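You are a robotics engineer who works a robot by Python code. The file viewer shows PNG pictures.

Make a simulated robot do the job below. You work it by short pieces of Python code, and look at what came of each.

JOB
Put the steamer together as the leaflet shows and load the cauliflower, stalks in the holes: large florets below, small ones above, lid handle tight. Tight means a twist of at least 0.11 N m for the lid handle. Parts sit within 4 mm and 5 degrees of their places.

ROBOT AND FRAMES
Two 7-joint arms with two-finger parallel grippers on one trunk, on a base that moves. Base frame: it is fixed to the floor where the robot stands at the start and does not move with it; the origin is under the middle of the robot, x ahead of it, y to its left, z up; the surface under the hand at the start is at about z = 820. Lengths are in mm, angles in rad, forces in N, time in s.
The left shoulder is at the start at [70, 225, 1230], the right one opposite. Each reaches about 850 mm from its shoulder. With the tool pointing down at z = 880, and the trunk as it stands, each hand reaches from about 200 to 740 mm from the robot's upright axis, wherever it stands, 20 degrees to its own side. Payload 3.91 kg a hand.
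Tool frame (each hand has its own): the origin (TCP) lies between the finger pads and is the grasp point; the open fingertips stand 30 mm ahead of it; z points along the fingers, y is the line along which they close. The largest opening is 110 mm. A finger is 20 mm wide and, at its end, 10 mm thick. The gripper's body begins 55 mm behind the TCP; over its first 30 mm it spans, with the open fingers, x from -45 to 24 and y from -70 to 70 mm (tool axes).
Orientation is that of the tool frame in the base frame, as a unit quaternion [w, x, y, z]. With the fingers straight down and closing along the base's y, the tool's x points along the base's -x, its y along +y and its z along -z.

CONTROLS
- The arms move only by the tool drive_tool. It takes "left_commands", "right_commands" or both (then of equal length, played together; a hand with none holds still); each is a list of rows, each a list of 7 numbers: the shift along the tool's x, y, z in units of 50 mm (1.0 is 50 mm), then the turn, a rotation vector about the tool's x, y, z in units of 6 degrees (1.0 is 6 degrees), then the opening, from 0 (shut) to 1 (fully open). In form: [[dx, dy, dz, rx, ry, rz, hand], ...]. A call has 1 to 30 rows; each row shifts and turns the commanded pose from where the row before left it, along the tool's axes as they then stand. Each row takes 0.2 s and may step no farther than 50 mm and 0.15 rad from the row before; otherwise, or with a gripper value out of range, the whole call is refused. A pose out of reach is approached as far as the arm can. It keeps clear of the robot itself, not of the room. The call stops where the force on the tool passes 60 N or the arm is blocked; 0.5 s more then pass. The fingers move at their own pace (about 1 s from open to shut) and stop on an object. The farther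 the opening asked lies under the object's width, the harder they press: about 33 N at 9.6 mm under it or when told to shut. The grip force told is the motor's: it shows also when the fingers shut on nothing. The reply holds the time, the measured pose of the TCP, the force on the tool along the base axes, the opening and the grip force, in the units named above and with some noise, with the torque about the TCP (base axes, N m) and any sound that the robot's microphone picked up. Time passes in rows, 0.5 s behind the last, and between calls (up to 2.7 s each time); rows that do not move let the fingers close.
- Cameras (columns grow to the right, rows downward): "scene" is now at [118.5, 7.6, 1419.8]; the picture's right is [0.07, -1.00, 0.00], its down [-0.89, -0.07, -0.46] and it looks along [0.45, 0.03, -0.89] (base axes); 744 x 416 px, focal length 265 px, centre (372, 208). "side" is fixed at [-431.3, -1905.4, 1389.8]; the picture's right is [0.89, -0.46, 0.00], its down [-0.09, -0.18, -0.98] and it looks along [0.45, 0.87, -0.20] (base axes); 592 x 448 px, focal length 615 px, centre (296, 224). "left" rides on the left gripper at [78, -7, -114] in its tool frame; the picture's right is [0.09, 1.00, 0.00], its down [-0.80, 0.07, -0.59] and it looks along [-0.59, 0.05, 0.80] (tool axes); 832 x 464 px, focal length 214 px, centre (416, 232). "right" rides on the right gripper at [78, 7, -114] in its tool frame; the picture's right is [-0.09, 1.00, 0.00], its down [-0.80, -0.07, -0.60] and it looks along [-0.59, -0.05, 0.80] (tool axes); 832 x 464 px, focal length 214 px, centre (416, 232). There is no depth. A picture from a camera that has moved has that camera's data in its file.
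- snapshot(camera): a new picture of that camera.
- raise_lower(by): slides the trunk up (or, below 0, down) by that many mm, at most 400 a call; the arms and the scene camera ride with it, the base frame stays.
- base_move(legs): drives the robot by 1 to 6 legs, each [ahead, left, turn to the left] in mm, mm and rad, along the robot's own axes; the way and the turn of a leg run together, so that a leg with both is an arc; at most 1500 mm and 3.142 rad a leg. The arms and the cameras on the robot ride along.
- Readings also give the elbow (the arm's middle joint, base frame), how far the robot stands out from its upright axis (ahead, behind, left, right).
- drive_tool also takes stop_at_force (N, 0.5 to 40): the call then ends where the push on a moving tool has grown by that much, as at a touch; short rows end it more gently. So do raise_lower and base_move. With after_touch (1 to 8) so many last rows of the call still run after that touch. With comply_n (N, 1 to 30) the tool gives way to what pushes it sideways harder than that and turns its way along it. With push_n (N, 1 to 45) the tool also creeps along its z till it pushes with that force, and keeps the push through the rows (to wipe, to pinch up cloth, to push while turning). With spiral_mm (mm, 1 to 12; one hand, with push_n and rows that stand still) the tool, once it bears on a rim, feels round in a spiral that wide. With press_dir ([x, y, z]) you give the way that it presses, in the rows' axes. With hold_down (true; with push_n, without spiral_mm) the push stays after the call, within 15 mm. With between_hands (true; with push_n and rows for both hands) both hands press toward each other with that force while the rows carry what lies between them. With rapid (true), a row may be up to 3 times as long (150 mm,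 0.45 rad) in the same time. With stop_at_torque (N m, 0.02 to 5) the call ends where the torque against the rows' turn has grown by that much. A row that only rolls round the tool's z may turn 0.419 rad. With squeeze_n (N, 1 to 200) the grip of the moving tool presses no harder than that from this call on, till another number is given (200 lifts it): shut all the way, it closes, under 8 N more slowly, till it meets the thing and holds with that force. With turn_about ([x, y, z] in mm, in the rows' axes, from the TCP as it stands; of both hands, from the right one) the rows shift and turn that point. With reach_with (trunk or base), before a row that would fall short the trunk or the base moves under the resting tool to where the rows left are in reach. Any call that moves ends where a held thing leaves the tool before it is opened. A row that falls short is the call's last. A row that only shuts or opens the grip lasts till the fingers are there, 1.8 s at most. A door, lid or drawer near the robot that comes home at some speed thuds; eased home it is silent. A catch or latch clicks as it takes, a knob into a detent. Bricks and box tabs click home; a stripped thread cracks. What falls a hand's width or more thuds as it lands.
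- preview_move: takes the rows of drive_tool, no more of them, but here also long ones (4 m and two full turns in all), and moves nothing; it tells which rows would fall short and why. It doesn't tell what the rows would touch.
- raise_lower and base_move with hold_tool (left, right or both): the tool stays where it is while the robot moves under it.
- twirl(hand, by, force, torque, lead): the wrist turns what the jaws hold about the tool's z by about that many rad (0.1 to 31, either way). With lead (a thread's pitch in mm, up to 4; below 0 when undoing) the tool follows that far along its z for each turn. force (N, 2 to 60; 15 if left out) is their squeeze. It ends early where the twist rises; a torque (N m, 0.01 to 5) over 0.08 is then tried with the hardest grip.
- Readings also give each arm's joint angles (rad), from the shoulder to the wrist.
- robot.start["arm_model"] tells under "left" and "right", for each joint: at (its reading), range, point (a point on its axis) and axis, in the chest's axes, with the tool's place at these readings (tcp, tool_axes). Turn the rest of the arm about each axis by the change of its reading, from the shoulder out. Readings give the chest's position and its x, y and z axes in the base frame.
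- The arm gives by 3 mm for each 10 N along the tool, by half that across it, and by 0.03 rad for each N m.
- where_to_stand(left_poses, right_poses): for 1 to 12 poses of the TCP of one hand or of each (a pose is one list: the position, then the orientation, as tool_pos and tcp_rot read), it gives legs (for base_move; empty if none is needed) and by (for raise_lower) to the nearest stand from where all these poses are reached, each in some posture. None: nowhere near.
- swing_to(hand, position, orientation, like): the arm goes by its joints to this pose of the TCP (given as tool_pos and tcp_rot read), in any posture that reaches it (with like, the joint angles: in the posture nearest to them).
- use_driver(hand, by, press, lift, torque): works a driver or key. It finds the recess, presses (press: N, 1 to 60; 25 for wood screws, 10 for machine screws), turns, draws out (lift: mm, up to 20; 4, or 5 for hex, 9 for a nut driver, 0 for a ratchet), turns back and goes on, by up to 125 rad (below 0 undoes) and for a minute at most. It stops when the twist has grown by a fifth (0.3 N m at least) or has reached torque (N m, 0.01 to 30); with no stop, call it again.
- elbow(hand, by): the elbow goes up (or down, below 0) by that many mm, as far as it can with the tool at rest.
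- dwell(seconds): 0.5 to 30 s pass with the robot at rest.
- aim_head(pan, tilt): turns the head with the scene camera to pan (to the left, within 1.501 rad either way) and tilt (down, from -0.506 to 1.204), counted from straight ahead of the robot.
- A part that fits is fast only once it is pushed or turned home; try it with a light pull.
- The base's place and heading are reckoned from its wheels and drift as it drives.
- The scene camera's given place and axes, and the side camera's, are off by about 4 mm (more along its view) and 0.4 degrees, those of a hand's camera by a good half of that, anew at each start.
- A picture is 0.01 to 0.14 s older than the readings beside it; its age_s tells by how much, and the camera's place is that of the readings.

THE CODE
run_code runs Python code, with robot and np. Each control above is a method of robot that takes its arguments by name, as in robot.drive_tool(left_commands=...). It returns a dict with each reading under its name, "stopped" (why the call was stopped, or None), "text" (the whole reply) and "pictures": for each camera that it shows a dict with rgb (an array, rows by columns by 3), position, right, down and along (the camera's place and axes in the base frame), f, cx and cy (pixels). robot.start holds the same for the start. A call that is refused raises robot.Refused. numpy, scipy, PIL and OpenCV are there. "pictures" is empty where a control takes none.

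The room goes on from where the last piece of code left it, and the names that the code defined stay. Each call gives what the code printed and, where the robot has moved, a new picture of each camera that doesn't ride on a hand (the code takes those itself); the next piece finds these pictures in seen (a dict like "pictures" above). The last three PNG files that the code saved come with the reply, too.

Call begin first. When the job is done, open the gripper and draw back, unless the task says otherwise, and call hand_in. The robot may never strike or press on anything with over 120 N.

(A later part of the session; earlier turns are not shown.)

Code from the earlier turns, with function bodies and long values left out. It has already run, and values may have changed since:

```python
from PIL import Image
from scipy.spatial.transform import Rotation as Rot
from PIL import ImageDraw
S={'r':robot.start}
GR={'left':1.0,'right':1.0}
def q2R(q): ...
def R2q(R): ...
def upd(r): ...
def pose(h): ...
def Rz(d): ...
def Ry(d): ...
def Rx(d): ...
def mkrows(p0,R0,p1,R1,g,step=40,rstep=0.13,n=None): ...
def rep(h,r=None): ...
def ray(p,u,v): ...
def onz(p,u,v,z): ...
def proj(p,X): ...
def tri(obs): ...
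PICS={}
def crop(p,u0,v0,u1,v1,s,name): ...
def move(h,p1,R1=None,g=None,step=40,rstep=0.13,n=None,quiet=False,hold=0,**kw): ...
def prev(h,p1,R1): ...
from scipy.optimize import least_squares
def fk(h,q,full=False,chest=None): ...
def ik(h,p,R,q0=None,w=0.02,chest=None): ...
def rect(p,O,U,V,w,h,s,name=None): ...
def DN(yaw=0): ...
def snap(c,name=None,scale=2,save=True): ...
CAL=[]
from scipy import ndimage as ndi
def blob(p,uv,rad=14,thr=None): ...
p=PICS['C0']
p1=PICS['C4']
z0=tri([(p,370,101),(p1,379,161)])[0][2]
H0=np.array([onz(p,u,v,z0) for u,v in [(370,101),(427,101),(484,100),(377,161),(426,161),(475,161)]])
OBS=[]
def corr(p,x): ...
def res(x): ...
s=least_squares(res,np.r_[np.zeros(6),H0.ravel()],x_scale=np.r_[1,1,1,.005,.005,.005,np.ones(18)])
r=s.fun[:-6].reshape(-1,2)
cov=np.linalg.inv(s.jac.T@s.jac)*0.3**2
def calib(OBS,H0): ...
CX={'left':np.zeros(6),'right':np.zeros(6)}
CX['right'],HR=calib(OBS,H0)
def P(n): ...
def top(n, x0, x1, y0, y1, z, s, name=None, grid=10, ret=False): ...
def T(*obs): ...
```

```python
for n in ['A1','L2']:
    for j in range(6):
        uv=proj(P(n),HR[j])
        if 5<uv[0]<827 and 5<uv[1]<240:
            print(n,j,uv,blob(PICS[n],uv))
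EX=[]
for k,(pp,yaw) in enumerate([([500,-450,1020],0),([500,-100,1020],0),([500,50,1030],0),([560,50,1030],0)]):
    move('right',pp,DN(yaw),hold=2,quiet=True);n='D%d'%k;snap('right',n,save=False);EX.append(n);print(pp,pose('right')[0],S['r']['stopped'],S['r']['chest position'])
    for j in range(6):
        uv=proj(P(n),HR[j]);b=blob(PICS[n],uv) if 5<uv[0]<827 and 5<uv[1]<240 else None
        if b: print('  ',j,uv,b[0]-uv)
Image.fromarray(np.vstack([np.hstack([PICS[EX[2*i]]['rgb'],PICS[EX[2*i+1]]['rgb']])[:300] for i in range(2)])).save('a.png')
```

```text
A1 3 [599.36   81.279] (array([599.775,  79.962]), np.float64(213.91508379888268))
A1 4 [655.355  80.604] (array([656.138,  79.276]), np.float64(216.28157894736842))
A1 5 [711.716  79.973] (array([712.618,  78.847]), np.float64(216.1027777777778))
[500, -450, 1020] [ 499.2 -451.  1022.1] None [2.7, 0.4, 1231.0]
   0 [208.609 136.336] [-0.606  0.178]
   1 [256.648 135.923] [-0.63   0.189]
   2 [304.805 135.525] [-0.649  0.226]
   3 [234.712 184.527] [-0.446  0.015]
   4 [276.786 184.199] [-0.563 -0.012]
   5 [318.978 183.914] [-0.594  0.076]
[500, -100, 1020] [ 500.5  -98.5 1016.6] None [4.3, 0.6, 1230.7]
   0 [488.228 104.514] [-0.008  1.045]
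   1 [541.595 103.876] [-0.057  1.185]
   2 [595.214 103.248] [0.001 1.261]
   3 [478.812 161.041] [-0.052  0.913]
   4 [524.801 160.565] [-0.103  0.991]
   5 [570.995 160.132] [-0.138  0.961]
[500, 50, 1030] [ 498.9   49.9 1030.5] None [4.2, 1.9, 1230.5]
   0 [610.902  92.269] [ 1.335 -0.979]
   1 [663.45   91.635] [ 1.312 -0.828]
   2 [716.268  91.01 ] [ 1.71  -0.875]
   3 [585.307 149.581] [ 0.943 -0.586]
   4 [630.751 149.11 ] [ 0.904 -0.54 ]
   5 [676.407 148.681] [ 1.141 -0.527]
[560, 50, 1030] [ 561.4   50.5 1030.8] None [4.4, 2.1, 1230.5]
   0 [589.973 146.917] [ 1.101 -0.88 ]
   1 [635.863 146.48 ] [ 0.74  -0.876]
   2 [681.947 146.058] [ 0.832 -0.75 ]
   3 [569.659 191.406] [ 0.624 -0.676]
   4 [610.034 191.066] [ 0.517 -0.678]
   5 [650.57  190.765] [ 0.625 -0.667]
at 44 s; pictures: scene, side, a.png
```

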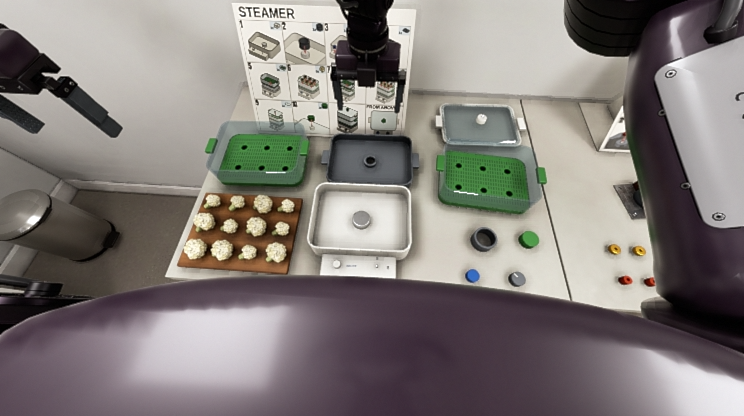

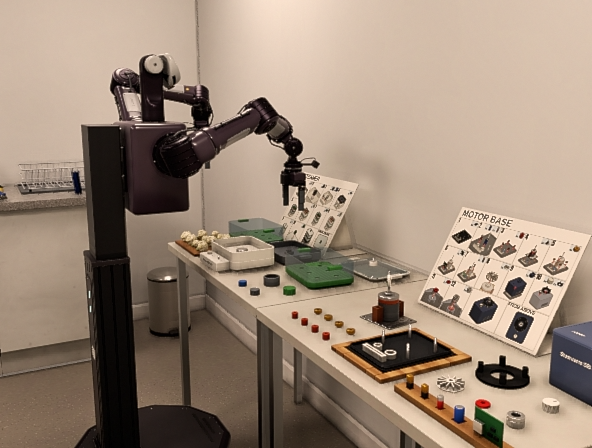

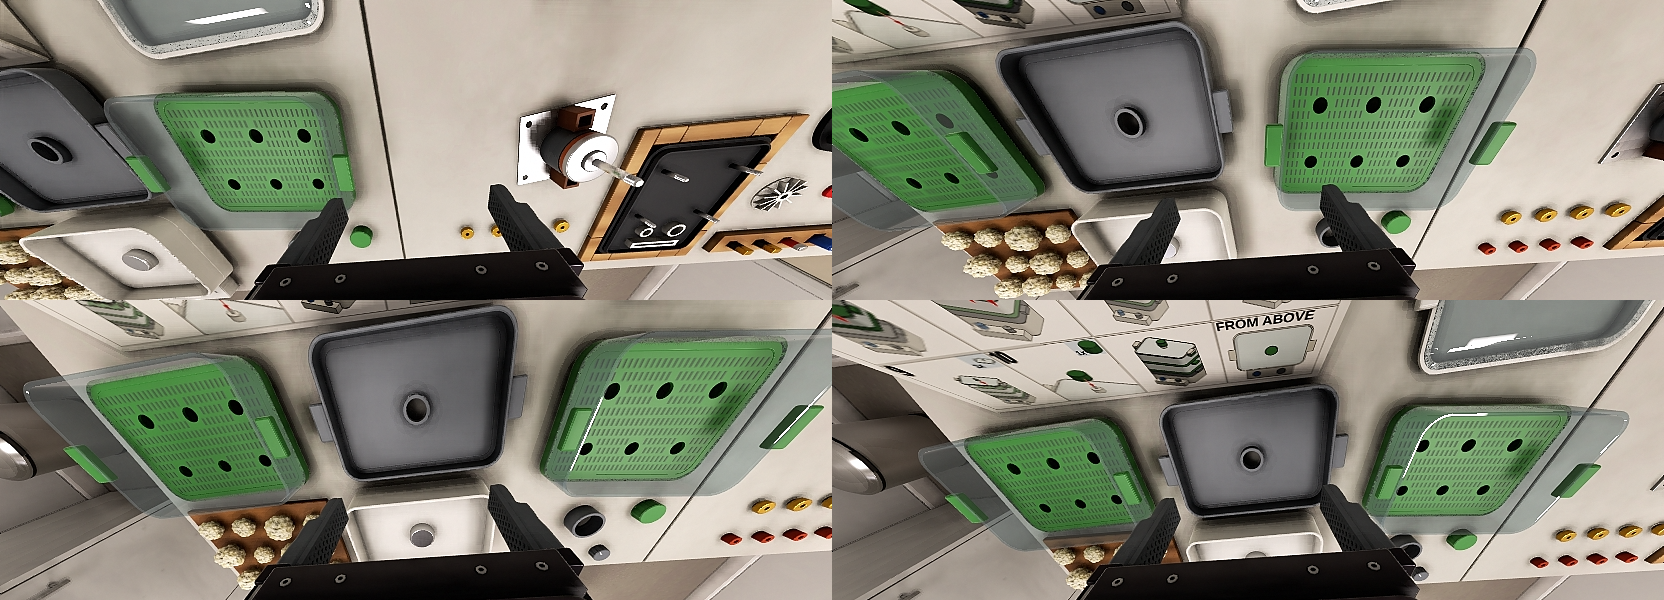

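```python
for n in EX+['A1']:
    for j in range(6):
        uv=proj(P(n),HR[j]);b=blob(PICS[n],uv) if 15<uv[0]<817 and 15<uv[1]<240 else None
        if b and not (n in('D2','D3') and j in(0,3)): OBS.append((n,j,b[0]))
CX['right'],HR=calib(OBS,HR)
move('right',[330,50,1000],DN(0),quiet=True)
move('right',[300,40,950],DN(180-1),hold=2)
print(S['r']['right_joint angles'])
snap('right','B1')
```

```text
[ 0.176 -1.574 -1.362] [-0.051 -0.126  0.066] [0.352 1.242 1.627 0.001 0.001 0.001 0.264 0.263 2.061]
[[ 541.021 -186.59   840.741]
 [ 535.944 -248.397  840.721]
 [ 530.852 -310.24   840.789]
 [ 475.215 -181.171  840.705]
 [ 470.18  -242.957  840.716]
 [ 465.058 -304.794  840.727]]
[[ 0.175  0.334  0.229 -0.746  0.42  -0.253]
 [-0.627  0.018 -0.096  0.107 -0.774 -0.295]
 [ 0.456 -0.558  0.311  0.707  1.29  -0.769]
 [-0.357 -0.241  0.219  0.396  0.048 -0.646]
 [ 0.451 -0.266  0.16   0.441  0.926  0.479]
 [-0.256  0.169  0.382 -0.454 -0.405 -0.593]
 [-0.065  0.263 -0.804  0.206 -0.882  1.061]
 [-0.001  0.481 -0.529 -0.356 -0.678  1.236]
 [-0.288  0.192  0.068 -0.393 -0.954  0.594]
 [ 0.414  0.069 -0.084 -0.443  0.616  0.183]
 [ 0.016 -0.853 -0.272  1.388  0.342 -0.876]
 [ 0.131 -0.081  0.239 -0.492 -0.563 -0.158]
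 [-0.033  0.331  0.054 -0.582  0.064  0.323]]
right t 51.4 p [300.1  39.8 948.8] zax [-0.006  0.006 -1.   ] yax [0.016 1.    0.006] F [0.1, 0.6, -0.5] T [0.01, 0.04, -0.01] gap 110.1 gf 0.0 stop: None
    right joints allow a turn about the tool's z of: [5.76, -0.524]
[2.306, -0.122, -2.161, 2.11, -0.642, 0.328, -2.531]
at 51 s; pictures: scene, side, B1.png
```

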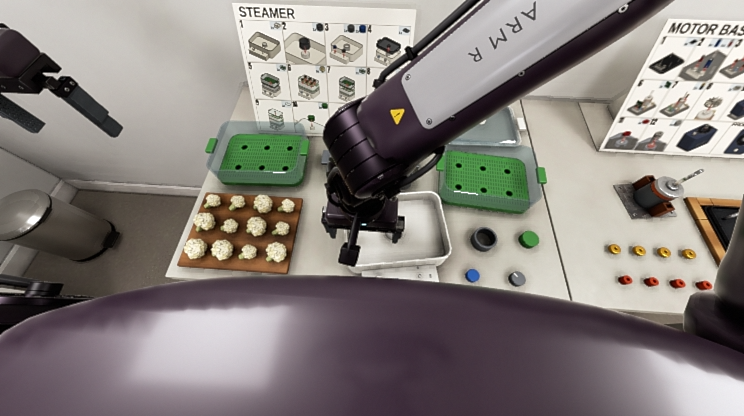

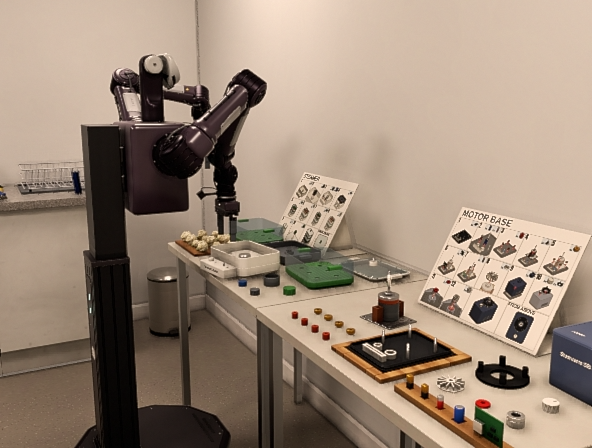

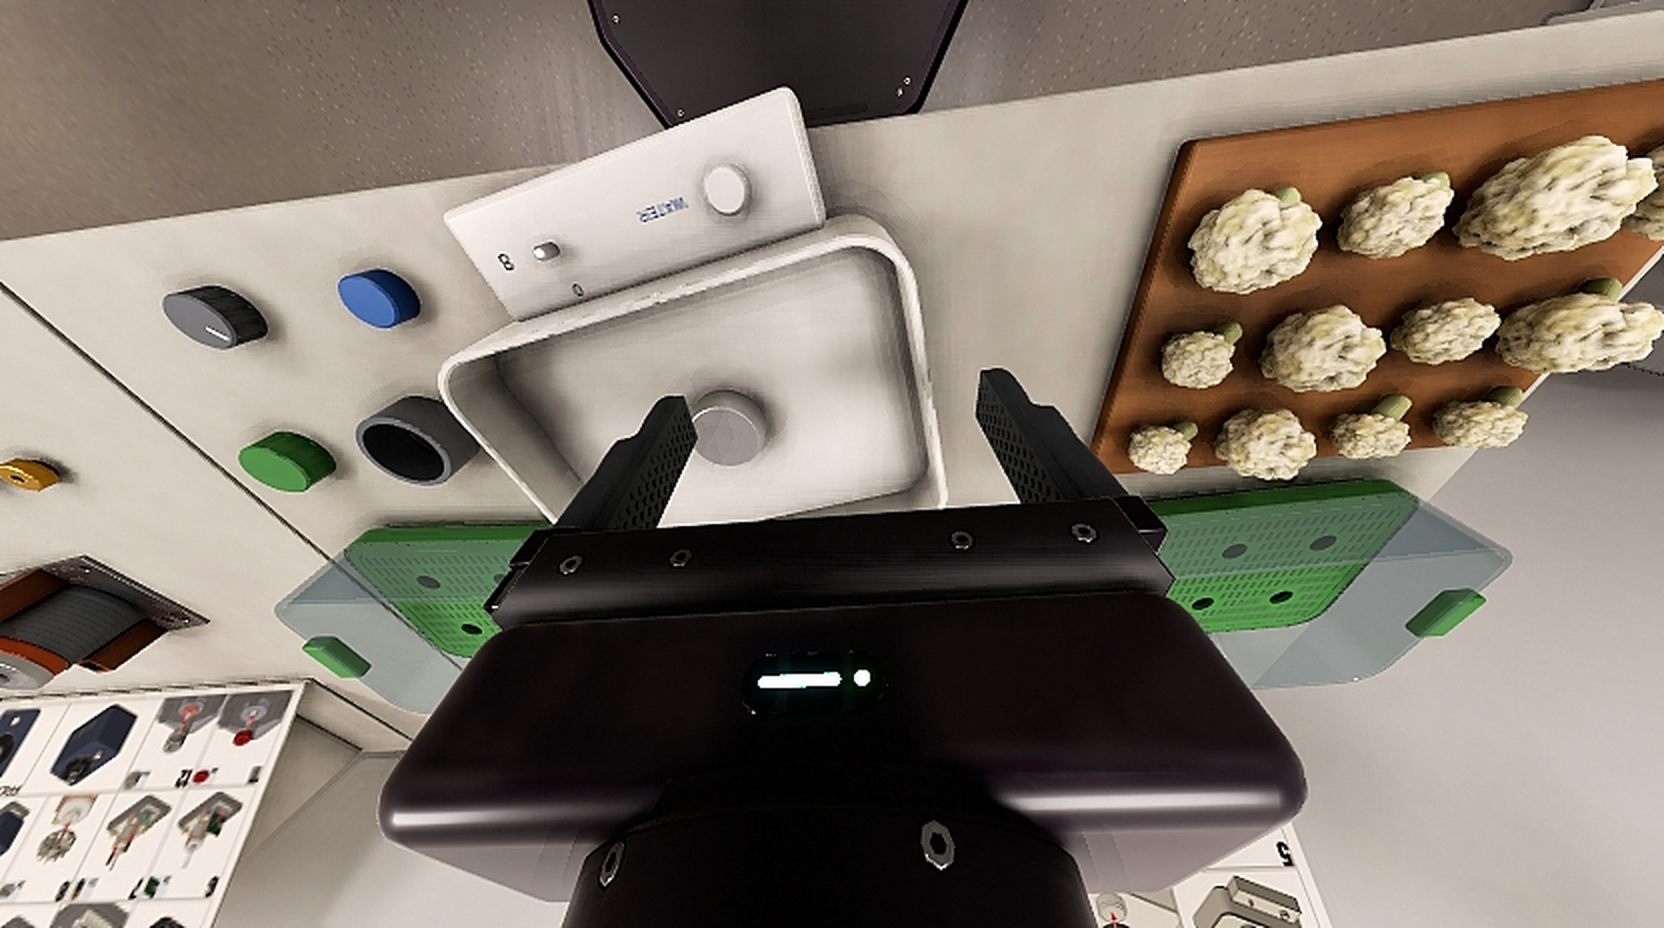

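```python
print(S['r']['text'])
p0,R0=pose('right')
move('right',p0+[0,0,70],hold=2)
snap('right','B2',save=False)
print('water inlet');T(('B1',724/2,188/2),) if False else None
ims=[]
for z in [885,900,915]:
    a=np.array(top('A1',250,480,-80,190,z,2,grid=0)).astype(float);b=np.array(top('A3',250,480,-80,190,z,2,grid=0)).astype(float);c=np.array(top('A2',250,480,-80,190,z,2,grid=0)).astype(float)
    ims.append(np.dstack([a[...,1],b[...,1],c[...,1]]).astype(np.uint8))
Image.fromarray(np.hstack(ims)).save('a.png')
Image.fromarray(PICS['B2']['rgb']).resize((1664,928),Image.LANCZOS).save('B2.png')
```

```text
clock: 51.4
left_tool_pos: [362.6, 461.9, 1149.2]
left_tcp_rot: [-0.001, 0.0, 1.0, -0.001]
left_wrist_force: [0.3, 0.4, -0.3]
left_mean force: [0.12, -0.13, -0.13]
left_torque: [0.0, 0.02, -0.01]
left_finger_gap: 110.4
left_grasp_force: 0.0
left_joint angles: [0.134, 2.379, -0.155, 1.92, -1.265, 0.75, 1.916]
left_elbow: [63.1, 435.4, 1444.0]
right_tool_pos: [300.1, 39.8, 948.8]
right_tcp_rot: [-0.003, 0.008, 1.0, 0.003]
right_wrist_force: [0.1, 0.6, -0.5]
right_mean force: [0.08, 0.38, -0.29]
right_torque: [0.01, 0.04, -0.01]
right_finger_gap: 110.1
right_grasp_force: 0.0
right_joint angles: [2.306, -0.122, -2.161, 2.11, -0.642, 0.328, -2.531]
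right_elbow: [296.7, -172.2, 1419.2]
right joints allow a turn about the tool's z of: [5.76, -0.524]
trunk travel left (down, up): [-725.0, 215.0]
robot x, y, heading: [1.2, 3.0, -0.006]
stands out: [410.0, 265.0, 532.0, 284.0]
chest position: [3.3, 2.6, 1229.5]
chest axes: [[1.0, 0.0, -0.0029], [0.0, 1.0, -0.0021], [0.0029, 0.0021, 1.0]]
head pan, tilt: [0.072, 1.094]
right t 53.2 p [ 300.3   41.9 1019.3] zax [-0.006  0.004 -1.   ] yax [0.018 1.    0.004] F [-0.2, 0.5, 0.0] T [0.0, 0.04, 0.01] gap 110.1 gf 0.0 stop: None
    right joints allow a turn about the tool's z of: [5.76, -0.524]
water inlet
at 53 s; pictures: scene, side, a.png, B2.png
```

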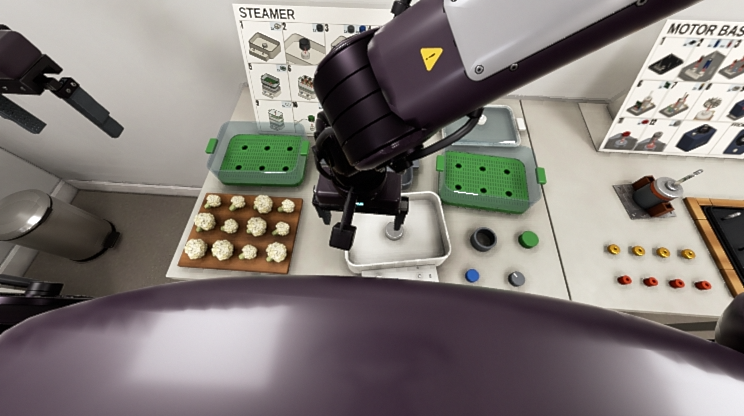

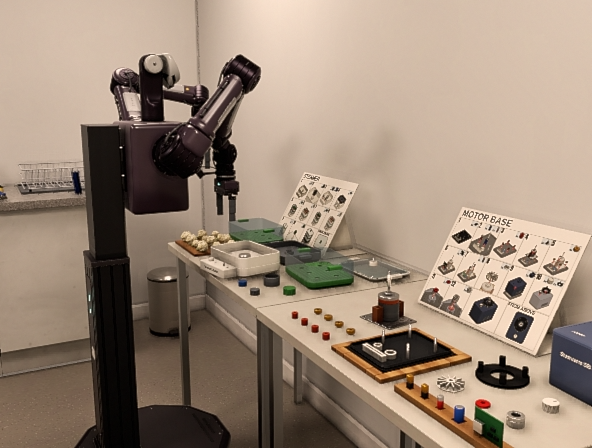

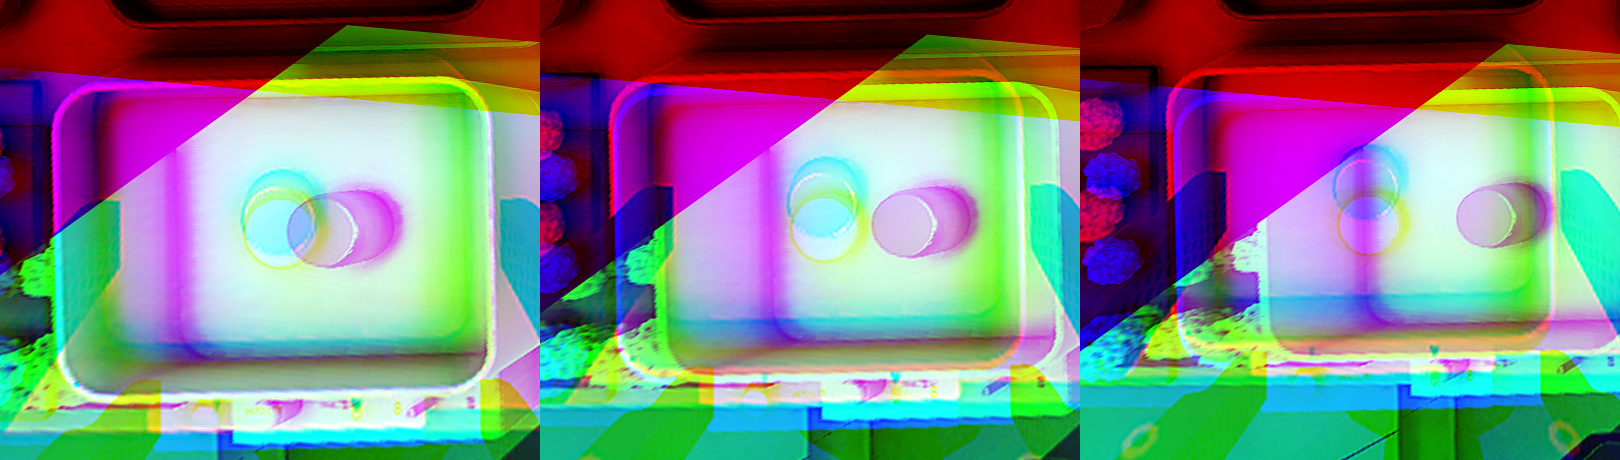

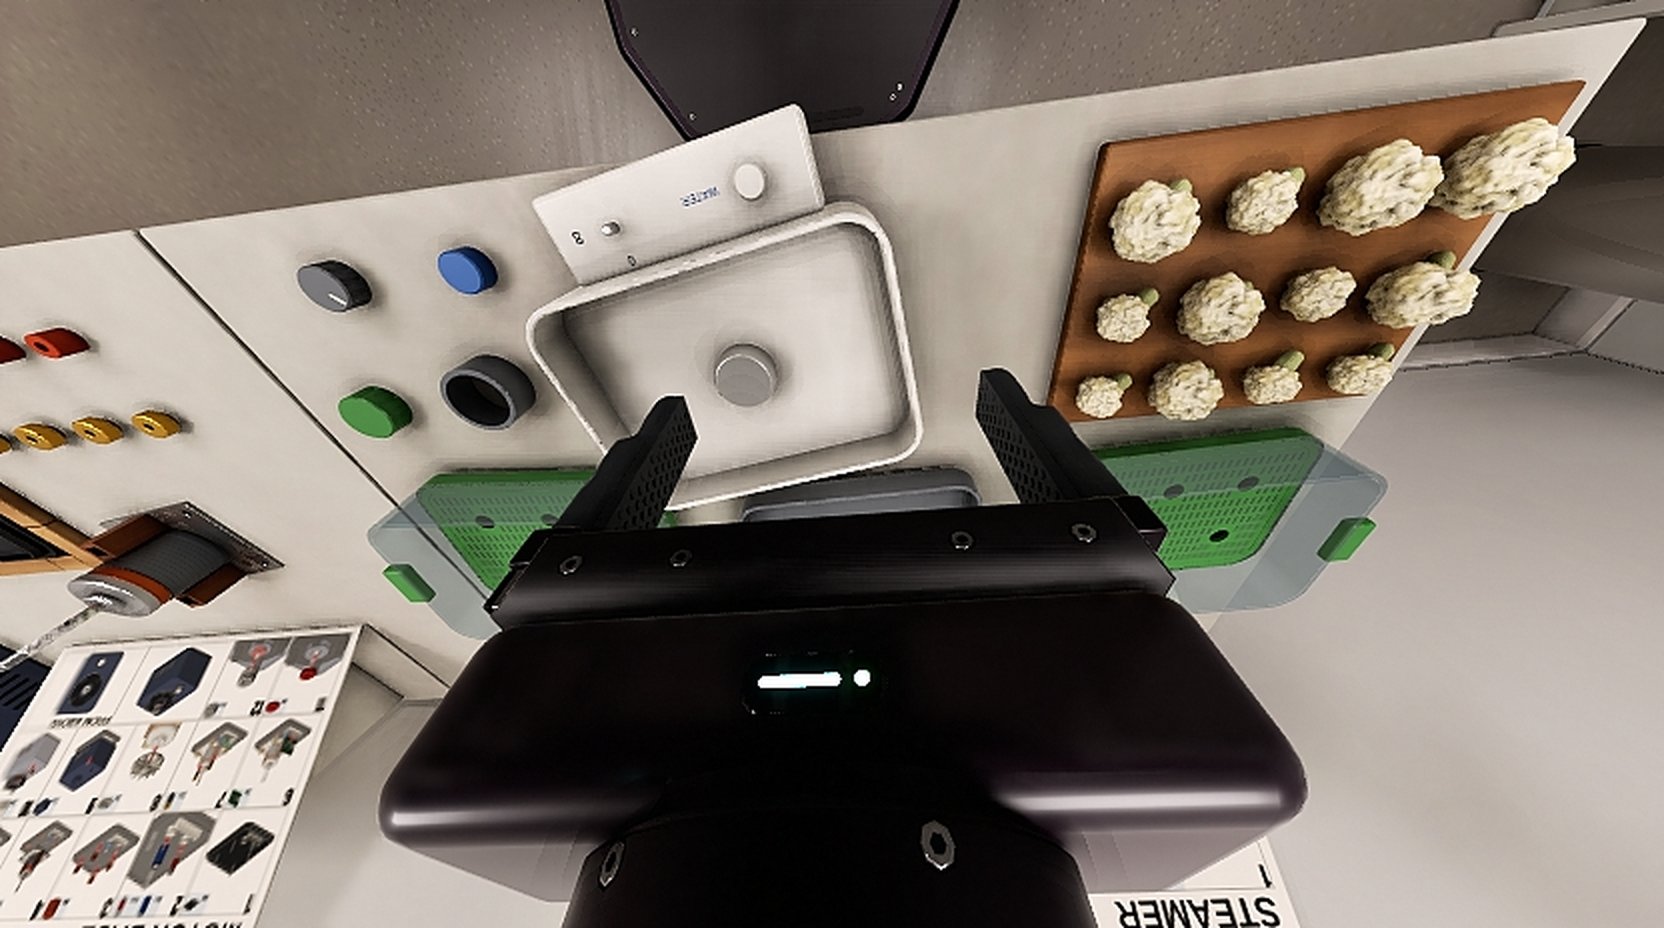

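```python
top('A1',200,480,-160,190,885,4,'a',grid=20);top('B2',200,480,-160,190,885,4,'b',grid=20)
print('inlet');T(('B1',724/2,188/2),('B2',748/2,181/2))
print('shaft');T(('B1',539/2,251/2),('B2',606/2,229/2))
print('heater');T(('B1',725/2,434/2),('B2',744/2,380/2))
print('corner');T(('B1',791/2,88/2),('B2',796/2,105/2))
print('corner');T(('B1',444/2,214/2),('B2',533/2,201/2))
```

```text
inlet
[229.524   3.485 860.677] [array([0.2, 0.6]), array([-0.2, -0.5])]
shaft
[243.362 -81.407 859.899] [array([0.2, 0.3]), array([-0.2, -0.3])]
heater
[342.726 -25.329 859.397] [array([0.3, 0.1]), array([-0.3, -0.1])]
corner
[200.297  32.977 838.939] [array([-0.5,  0.2]), array([ 0.3, -0.1])]
corner
[ 226.362 -122.49   848.044] [array([0.2, 0.3]), array([-0.1, -0.2])]
at 53 s; pictures: a.png, b.png
```

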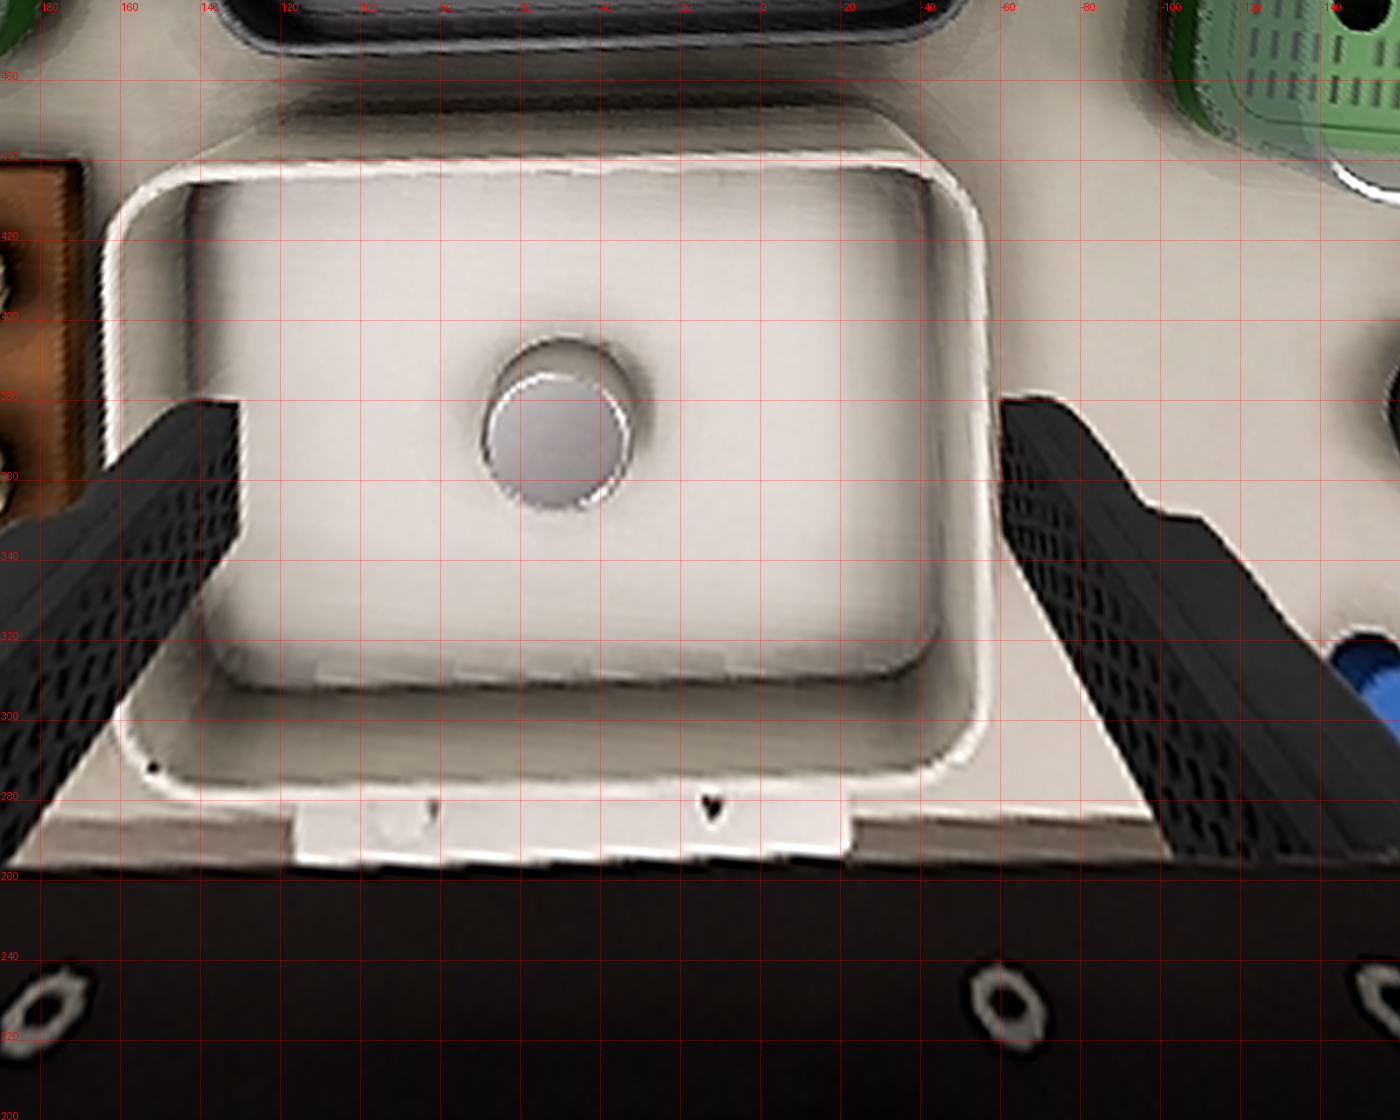

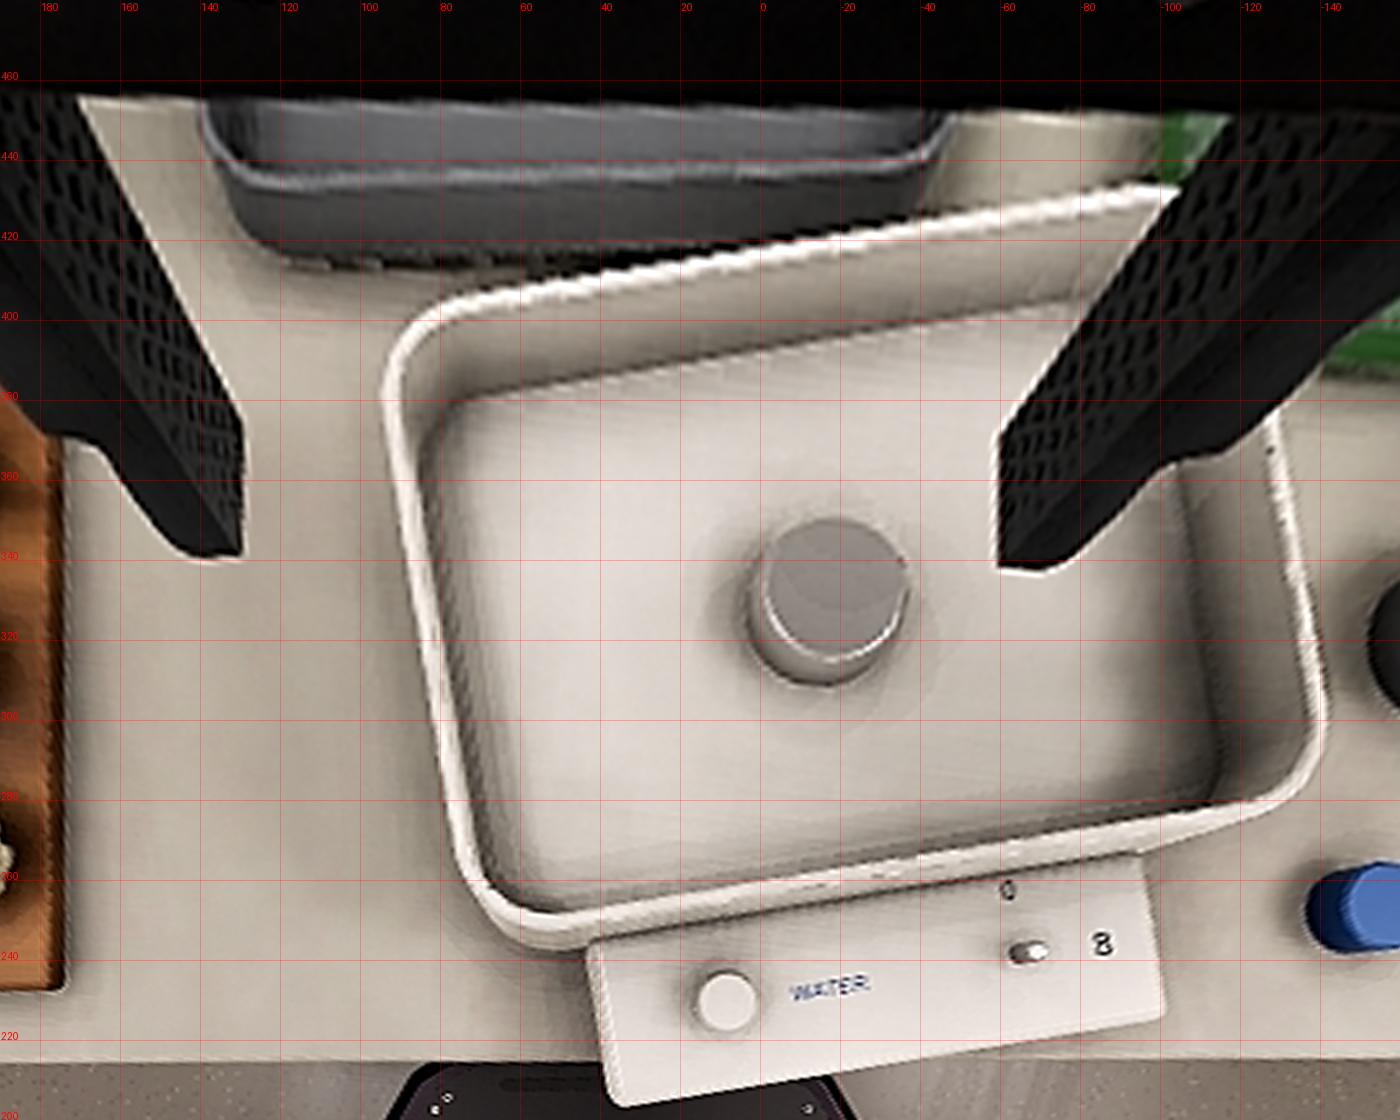

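```python
def perr(h,p,R):
    p0,R0=pose(h);return np.linalg.norm(p0-p),np.linalg.norm(Rot.from_matrix(R0.T@R).as_rotvec())
def go(h,p,R,g=None,tol=0.8,it=2,quiet=False,**kw):
    p=np.array(p,float)
    r=move(h,p,R,g,quiet=True,hold=1,**kw)
    if r['stopped'] or 'out of reach' in r['text']: rep(h);return r
    for i in range(it):
        e,a=perr(h,p,R)
        if e<tol and a<0.006: break
        r=move(h,p,R,g,quiet=True,hold=1)
        if r['stopped'] or 'out of reach' in r['text']: rep(h);return r
    if not quiet: rep(h)
    return r
def grip(h,mm,n=1,quiet=False,**kw):
    g=float(np.clip(mm/110,0,1));GR[h]=g
    r=upd(robot.drive_tool(**{h+'_commands':[[0,0,0,0,0,0,g]]*n},**kw))
    if not quiet: rep(h)
    return r
def rep(h,r=None):
    r=r or S['r']
    p,R=np.array(r[h+'_tool_pos']),q2R(r[h+'_tcp_rot'])
    print(h[0].upper(),'t',r['clock'],'p',p,'z',R[:,2],'yaw %.1f'%np.degrees(np.arctan2(R[0,1],-R[1,1])),'F',r.get(h+'_mean force',r[h+'_wrist_force']),'T',r[h+'_torque'],'gap',r[h+'_finger_gap'],'gf',r[h+'_grasp_force'],'stop:',r['stopped'])
    extra=[l for l in r['text'].split('\n') if not any(l.startswith(k) for k in ['clock','left_','right_','trunk travel','robot x','stands out','chest','head pan','right joints allow','left joints allow'])]
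    if extra: print('   ',' | '.join(extra))
go('right',[324.9,82,940],DN(189.4),g=40/110)
snap('right','a')
```

```text
R t 55.8 p [323.8  83.4 940.3] z [-0.002 -0.002 -1.   ] yaw -170.4 F [1.1, 0.3, -0.3] T [0.01, 0.03, 0.0] gap 39.8 gf 0.1 stop: None
at 56 s; pictures: scene, side, a.png
```

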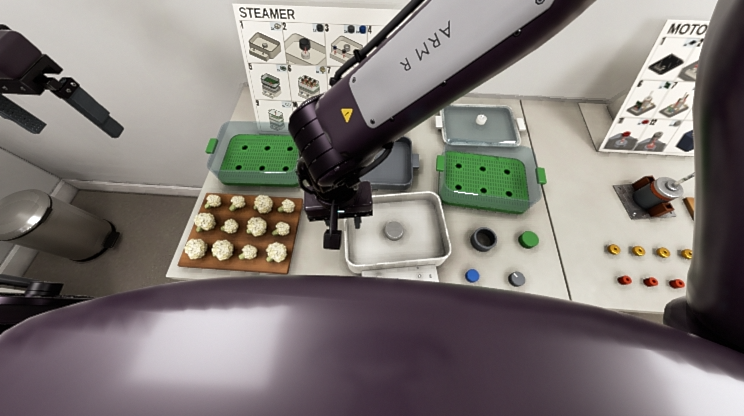

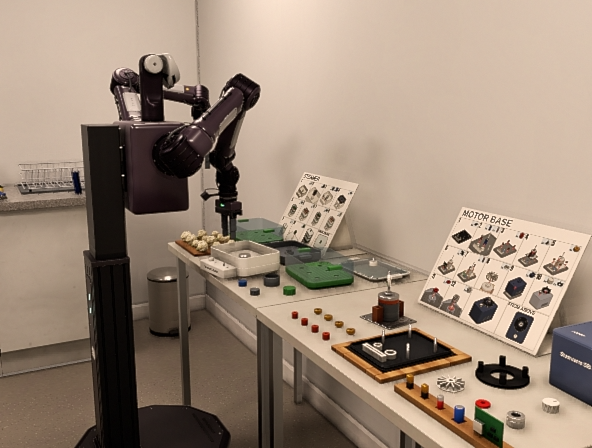

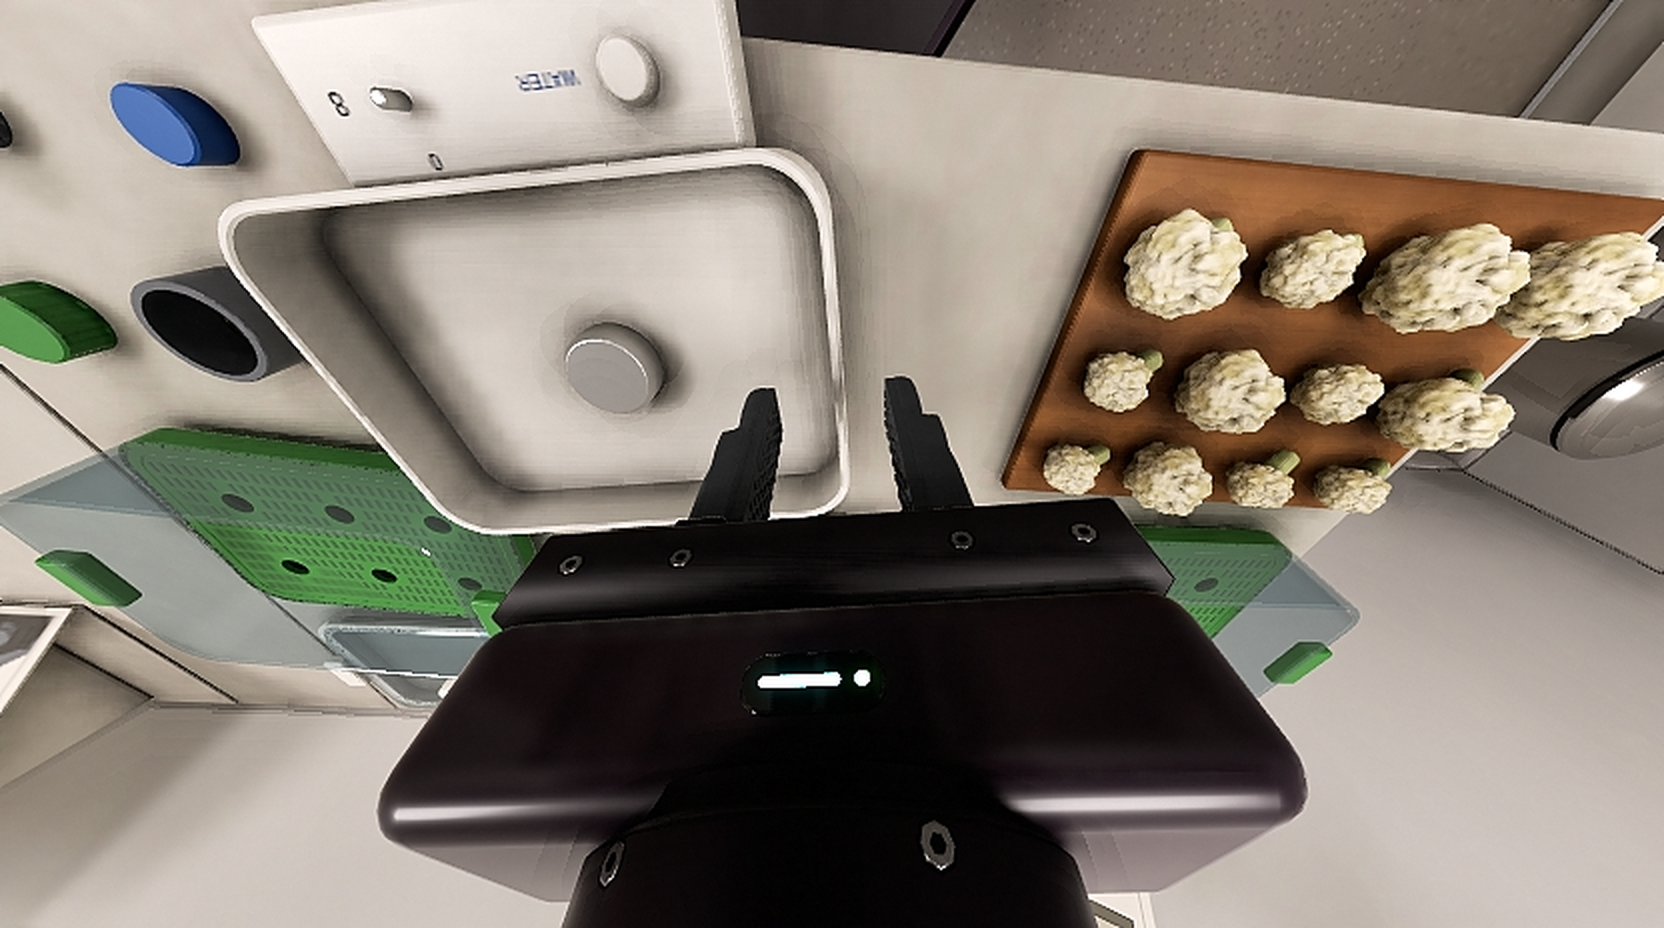

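```python
r=move('right',[324.9,82,887],DN(189.4),step=10,stop_at_force=6)
prev('right',[359,161,887],DN(181.3))
prev('right',[359,145,887],DN(181.3))
print(S['r']['right_joint angles'])
```

```text
R t 58.4 p [326.7  82.1 888.9] z [-0.002 -0.    -1.   ] yaw -170.4 F [-0.4, 0.7, -0.5] T [0.02, 0.02, 0.03] gap 39.8 gf 0.1 stop: None
every row is in reach
every row is in reach
[2.091, -0.283, -2.232, 1.852, -0.674, 0.279, -2.787]
at 58 s; pictures: scene, side
```

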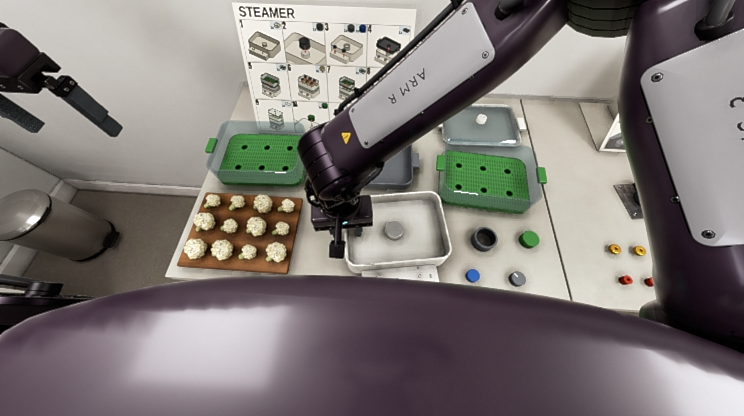

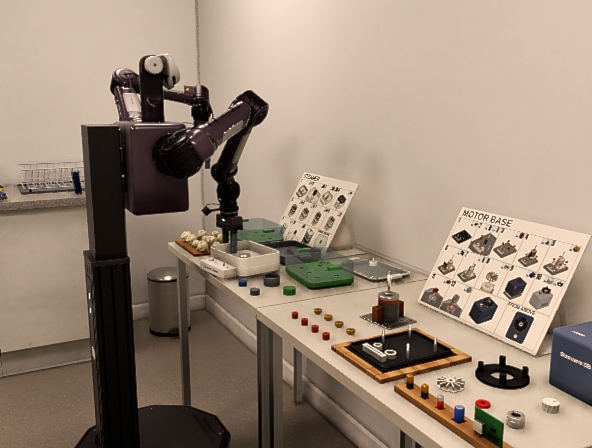

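```python
grip('right',0,n=2)
p0,R0=pose('right')
r=move('right',p0+[8,18,0],DN(187.4),step=5,stop_at_force=20,hold=0)
snap('right','a')
```

```text
R t 59.6 p [324.7  83.7 887.2] z [-0.002 -0.002 -1.   ] yaw -170.8 F [-0.21, 2.05, 0.1] T [0.01, 0.02, -0.27] gap 3.9 gf 33.0 stop: None
R t 61.2 p [332.3  94.8 887.8] z [ 0.004  0.    -1.   ] yaw -172.4 F [0.7, 1.5, 1.5] T [0.0, 0.03, -0.19] gap 3.9 gf 33.4 stop: stopped in row 4 (right hand): the force on the tool changed by as much as was asked; the commanded pose now lies on the row's line, as far along as the tool got
    stopped in row 4 (right hand): the force on the tool changed by as much as was asked; the commanded pose now lies on the row's line, as far along as the tool got
at 61 s; pictures: scene, side, a.png
```

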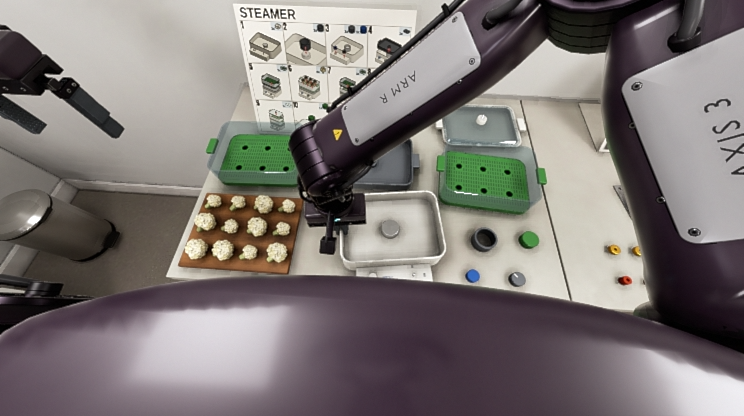

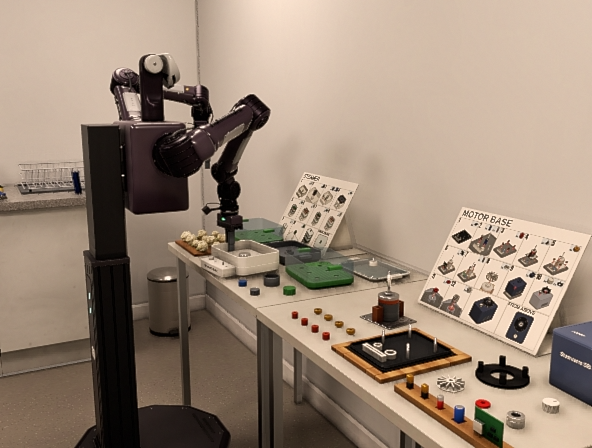

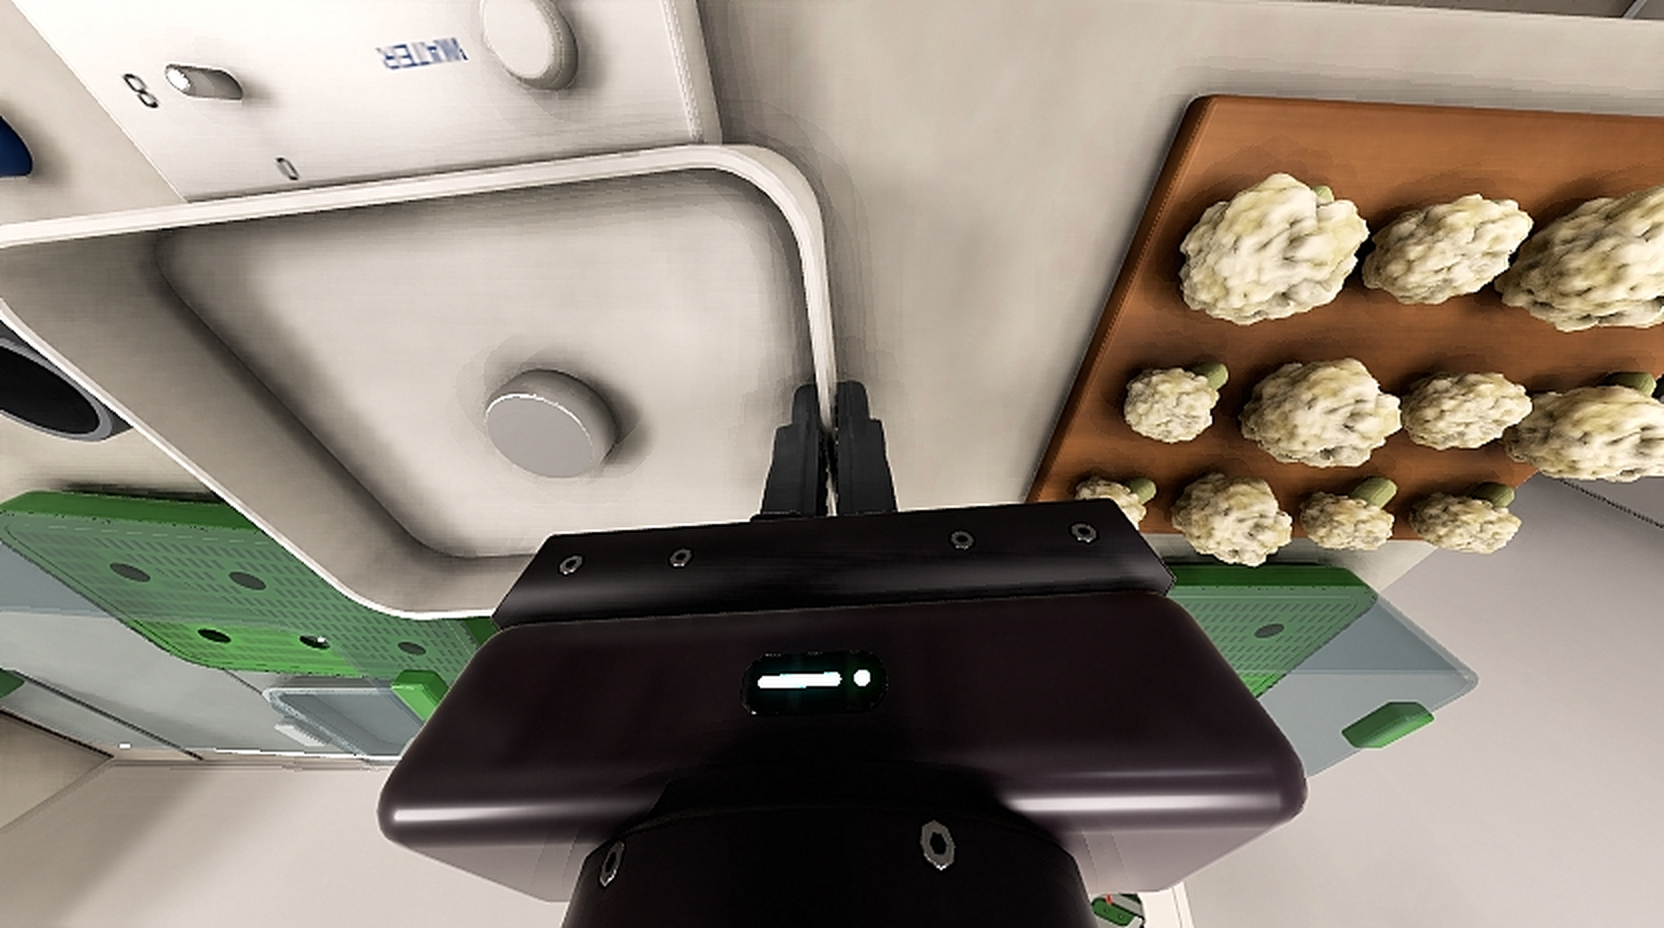

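```python
for i in range(3):
    r=move('right',[359,156,888],DN(181.3),step=4,stop_at_force=36)
    if not r['stopped']: break
    if np.linalg.norm(r['right_wrist_force'])>30: break
snap('right','a')
```

```text
R t 65.0 p [355.8 153.4 887.9] z [-0.004 -0.    -1.   ] yaw -178.1 F [-3.7, -5.9, 0.8] T [0.15, -0.44, -0.1] gap 4.0 gf 32.9 stop: None
at 65 s; pictures: scene, side, a.png
```

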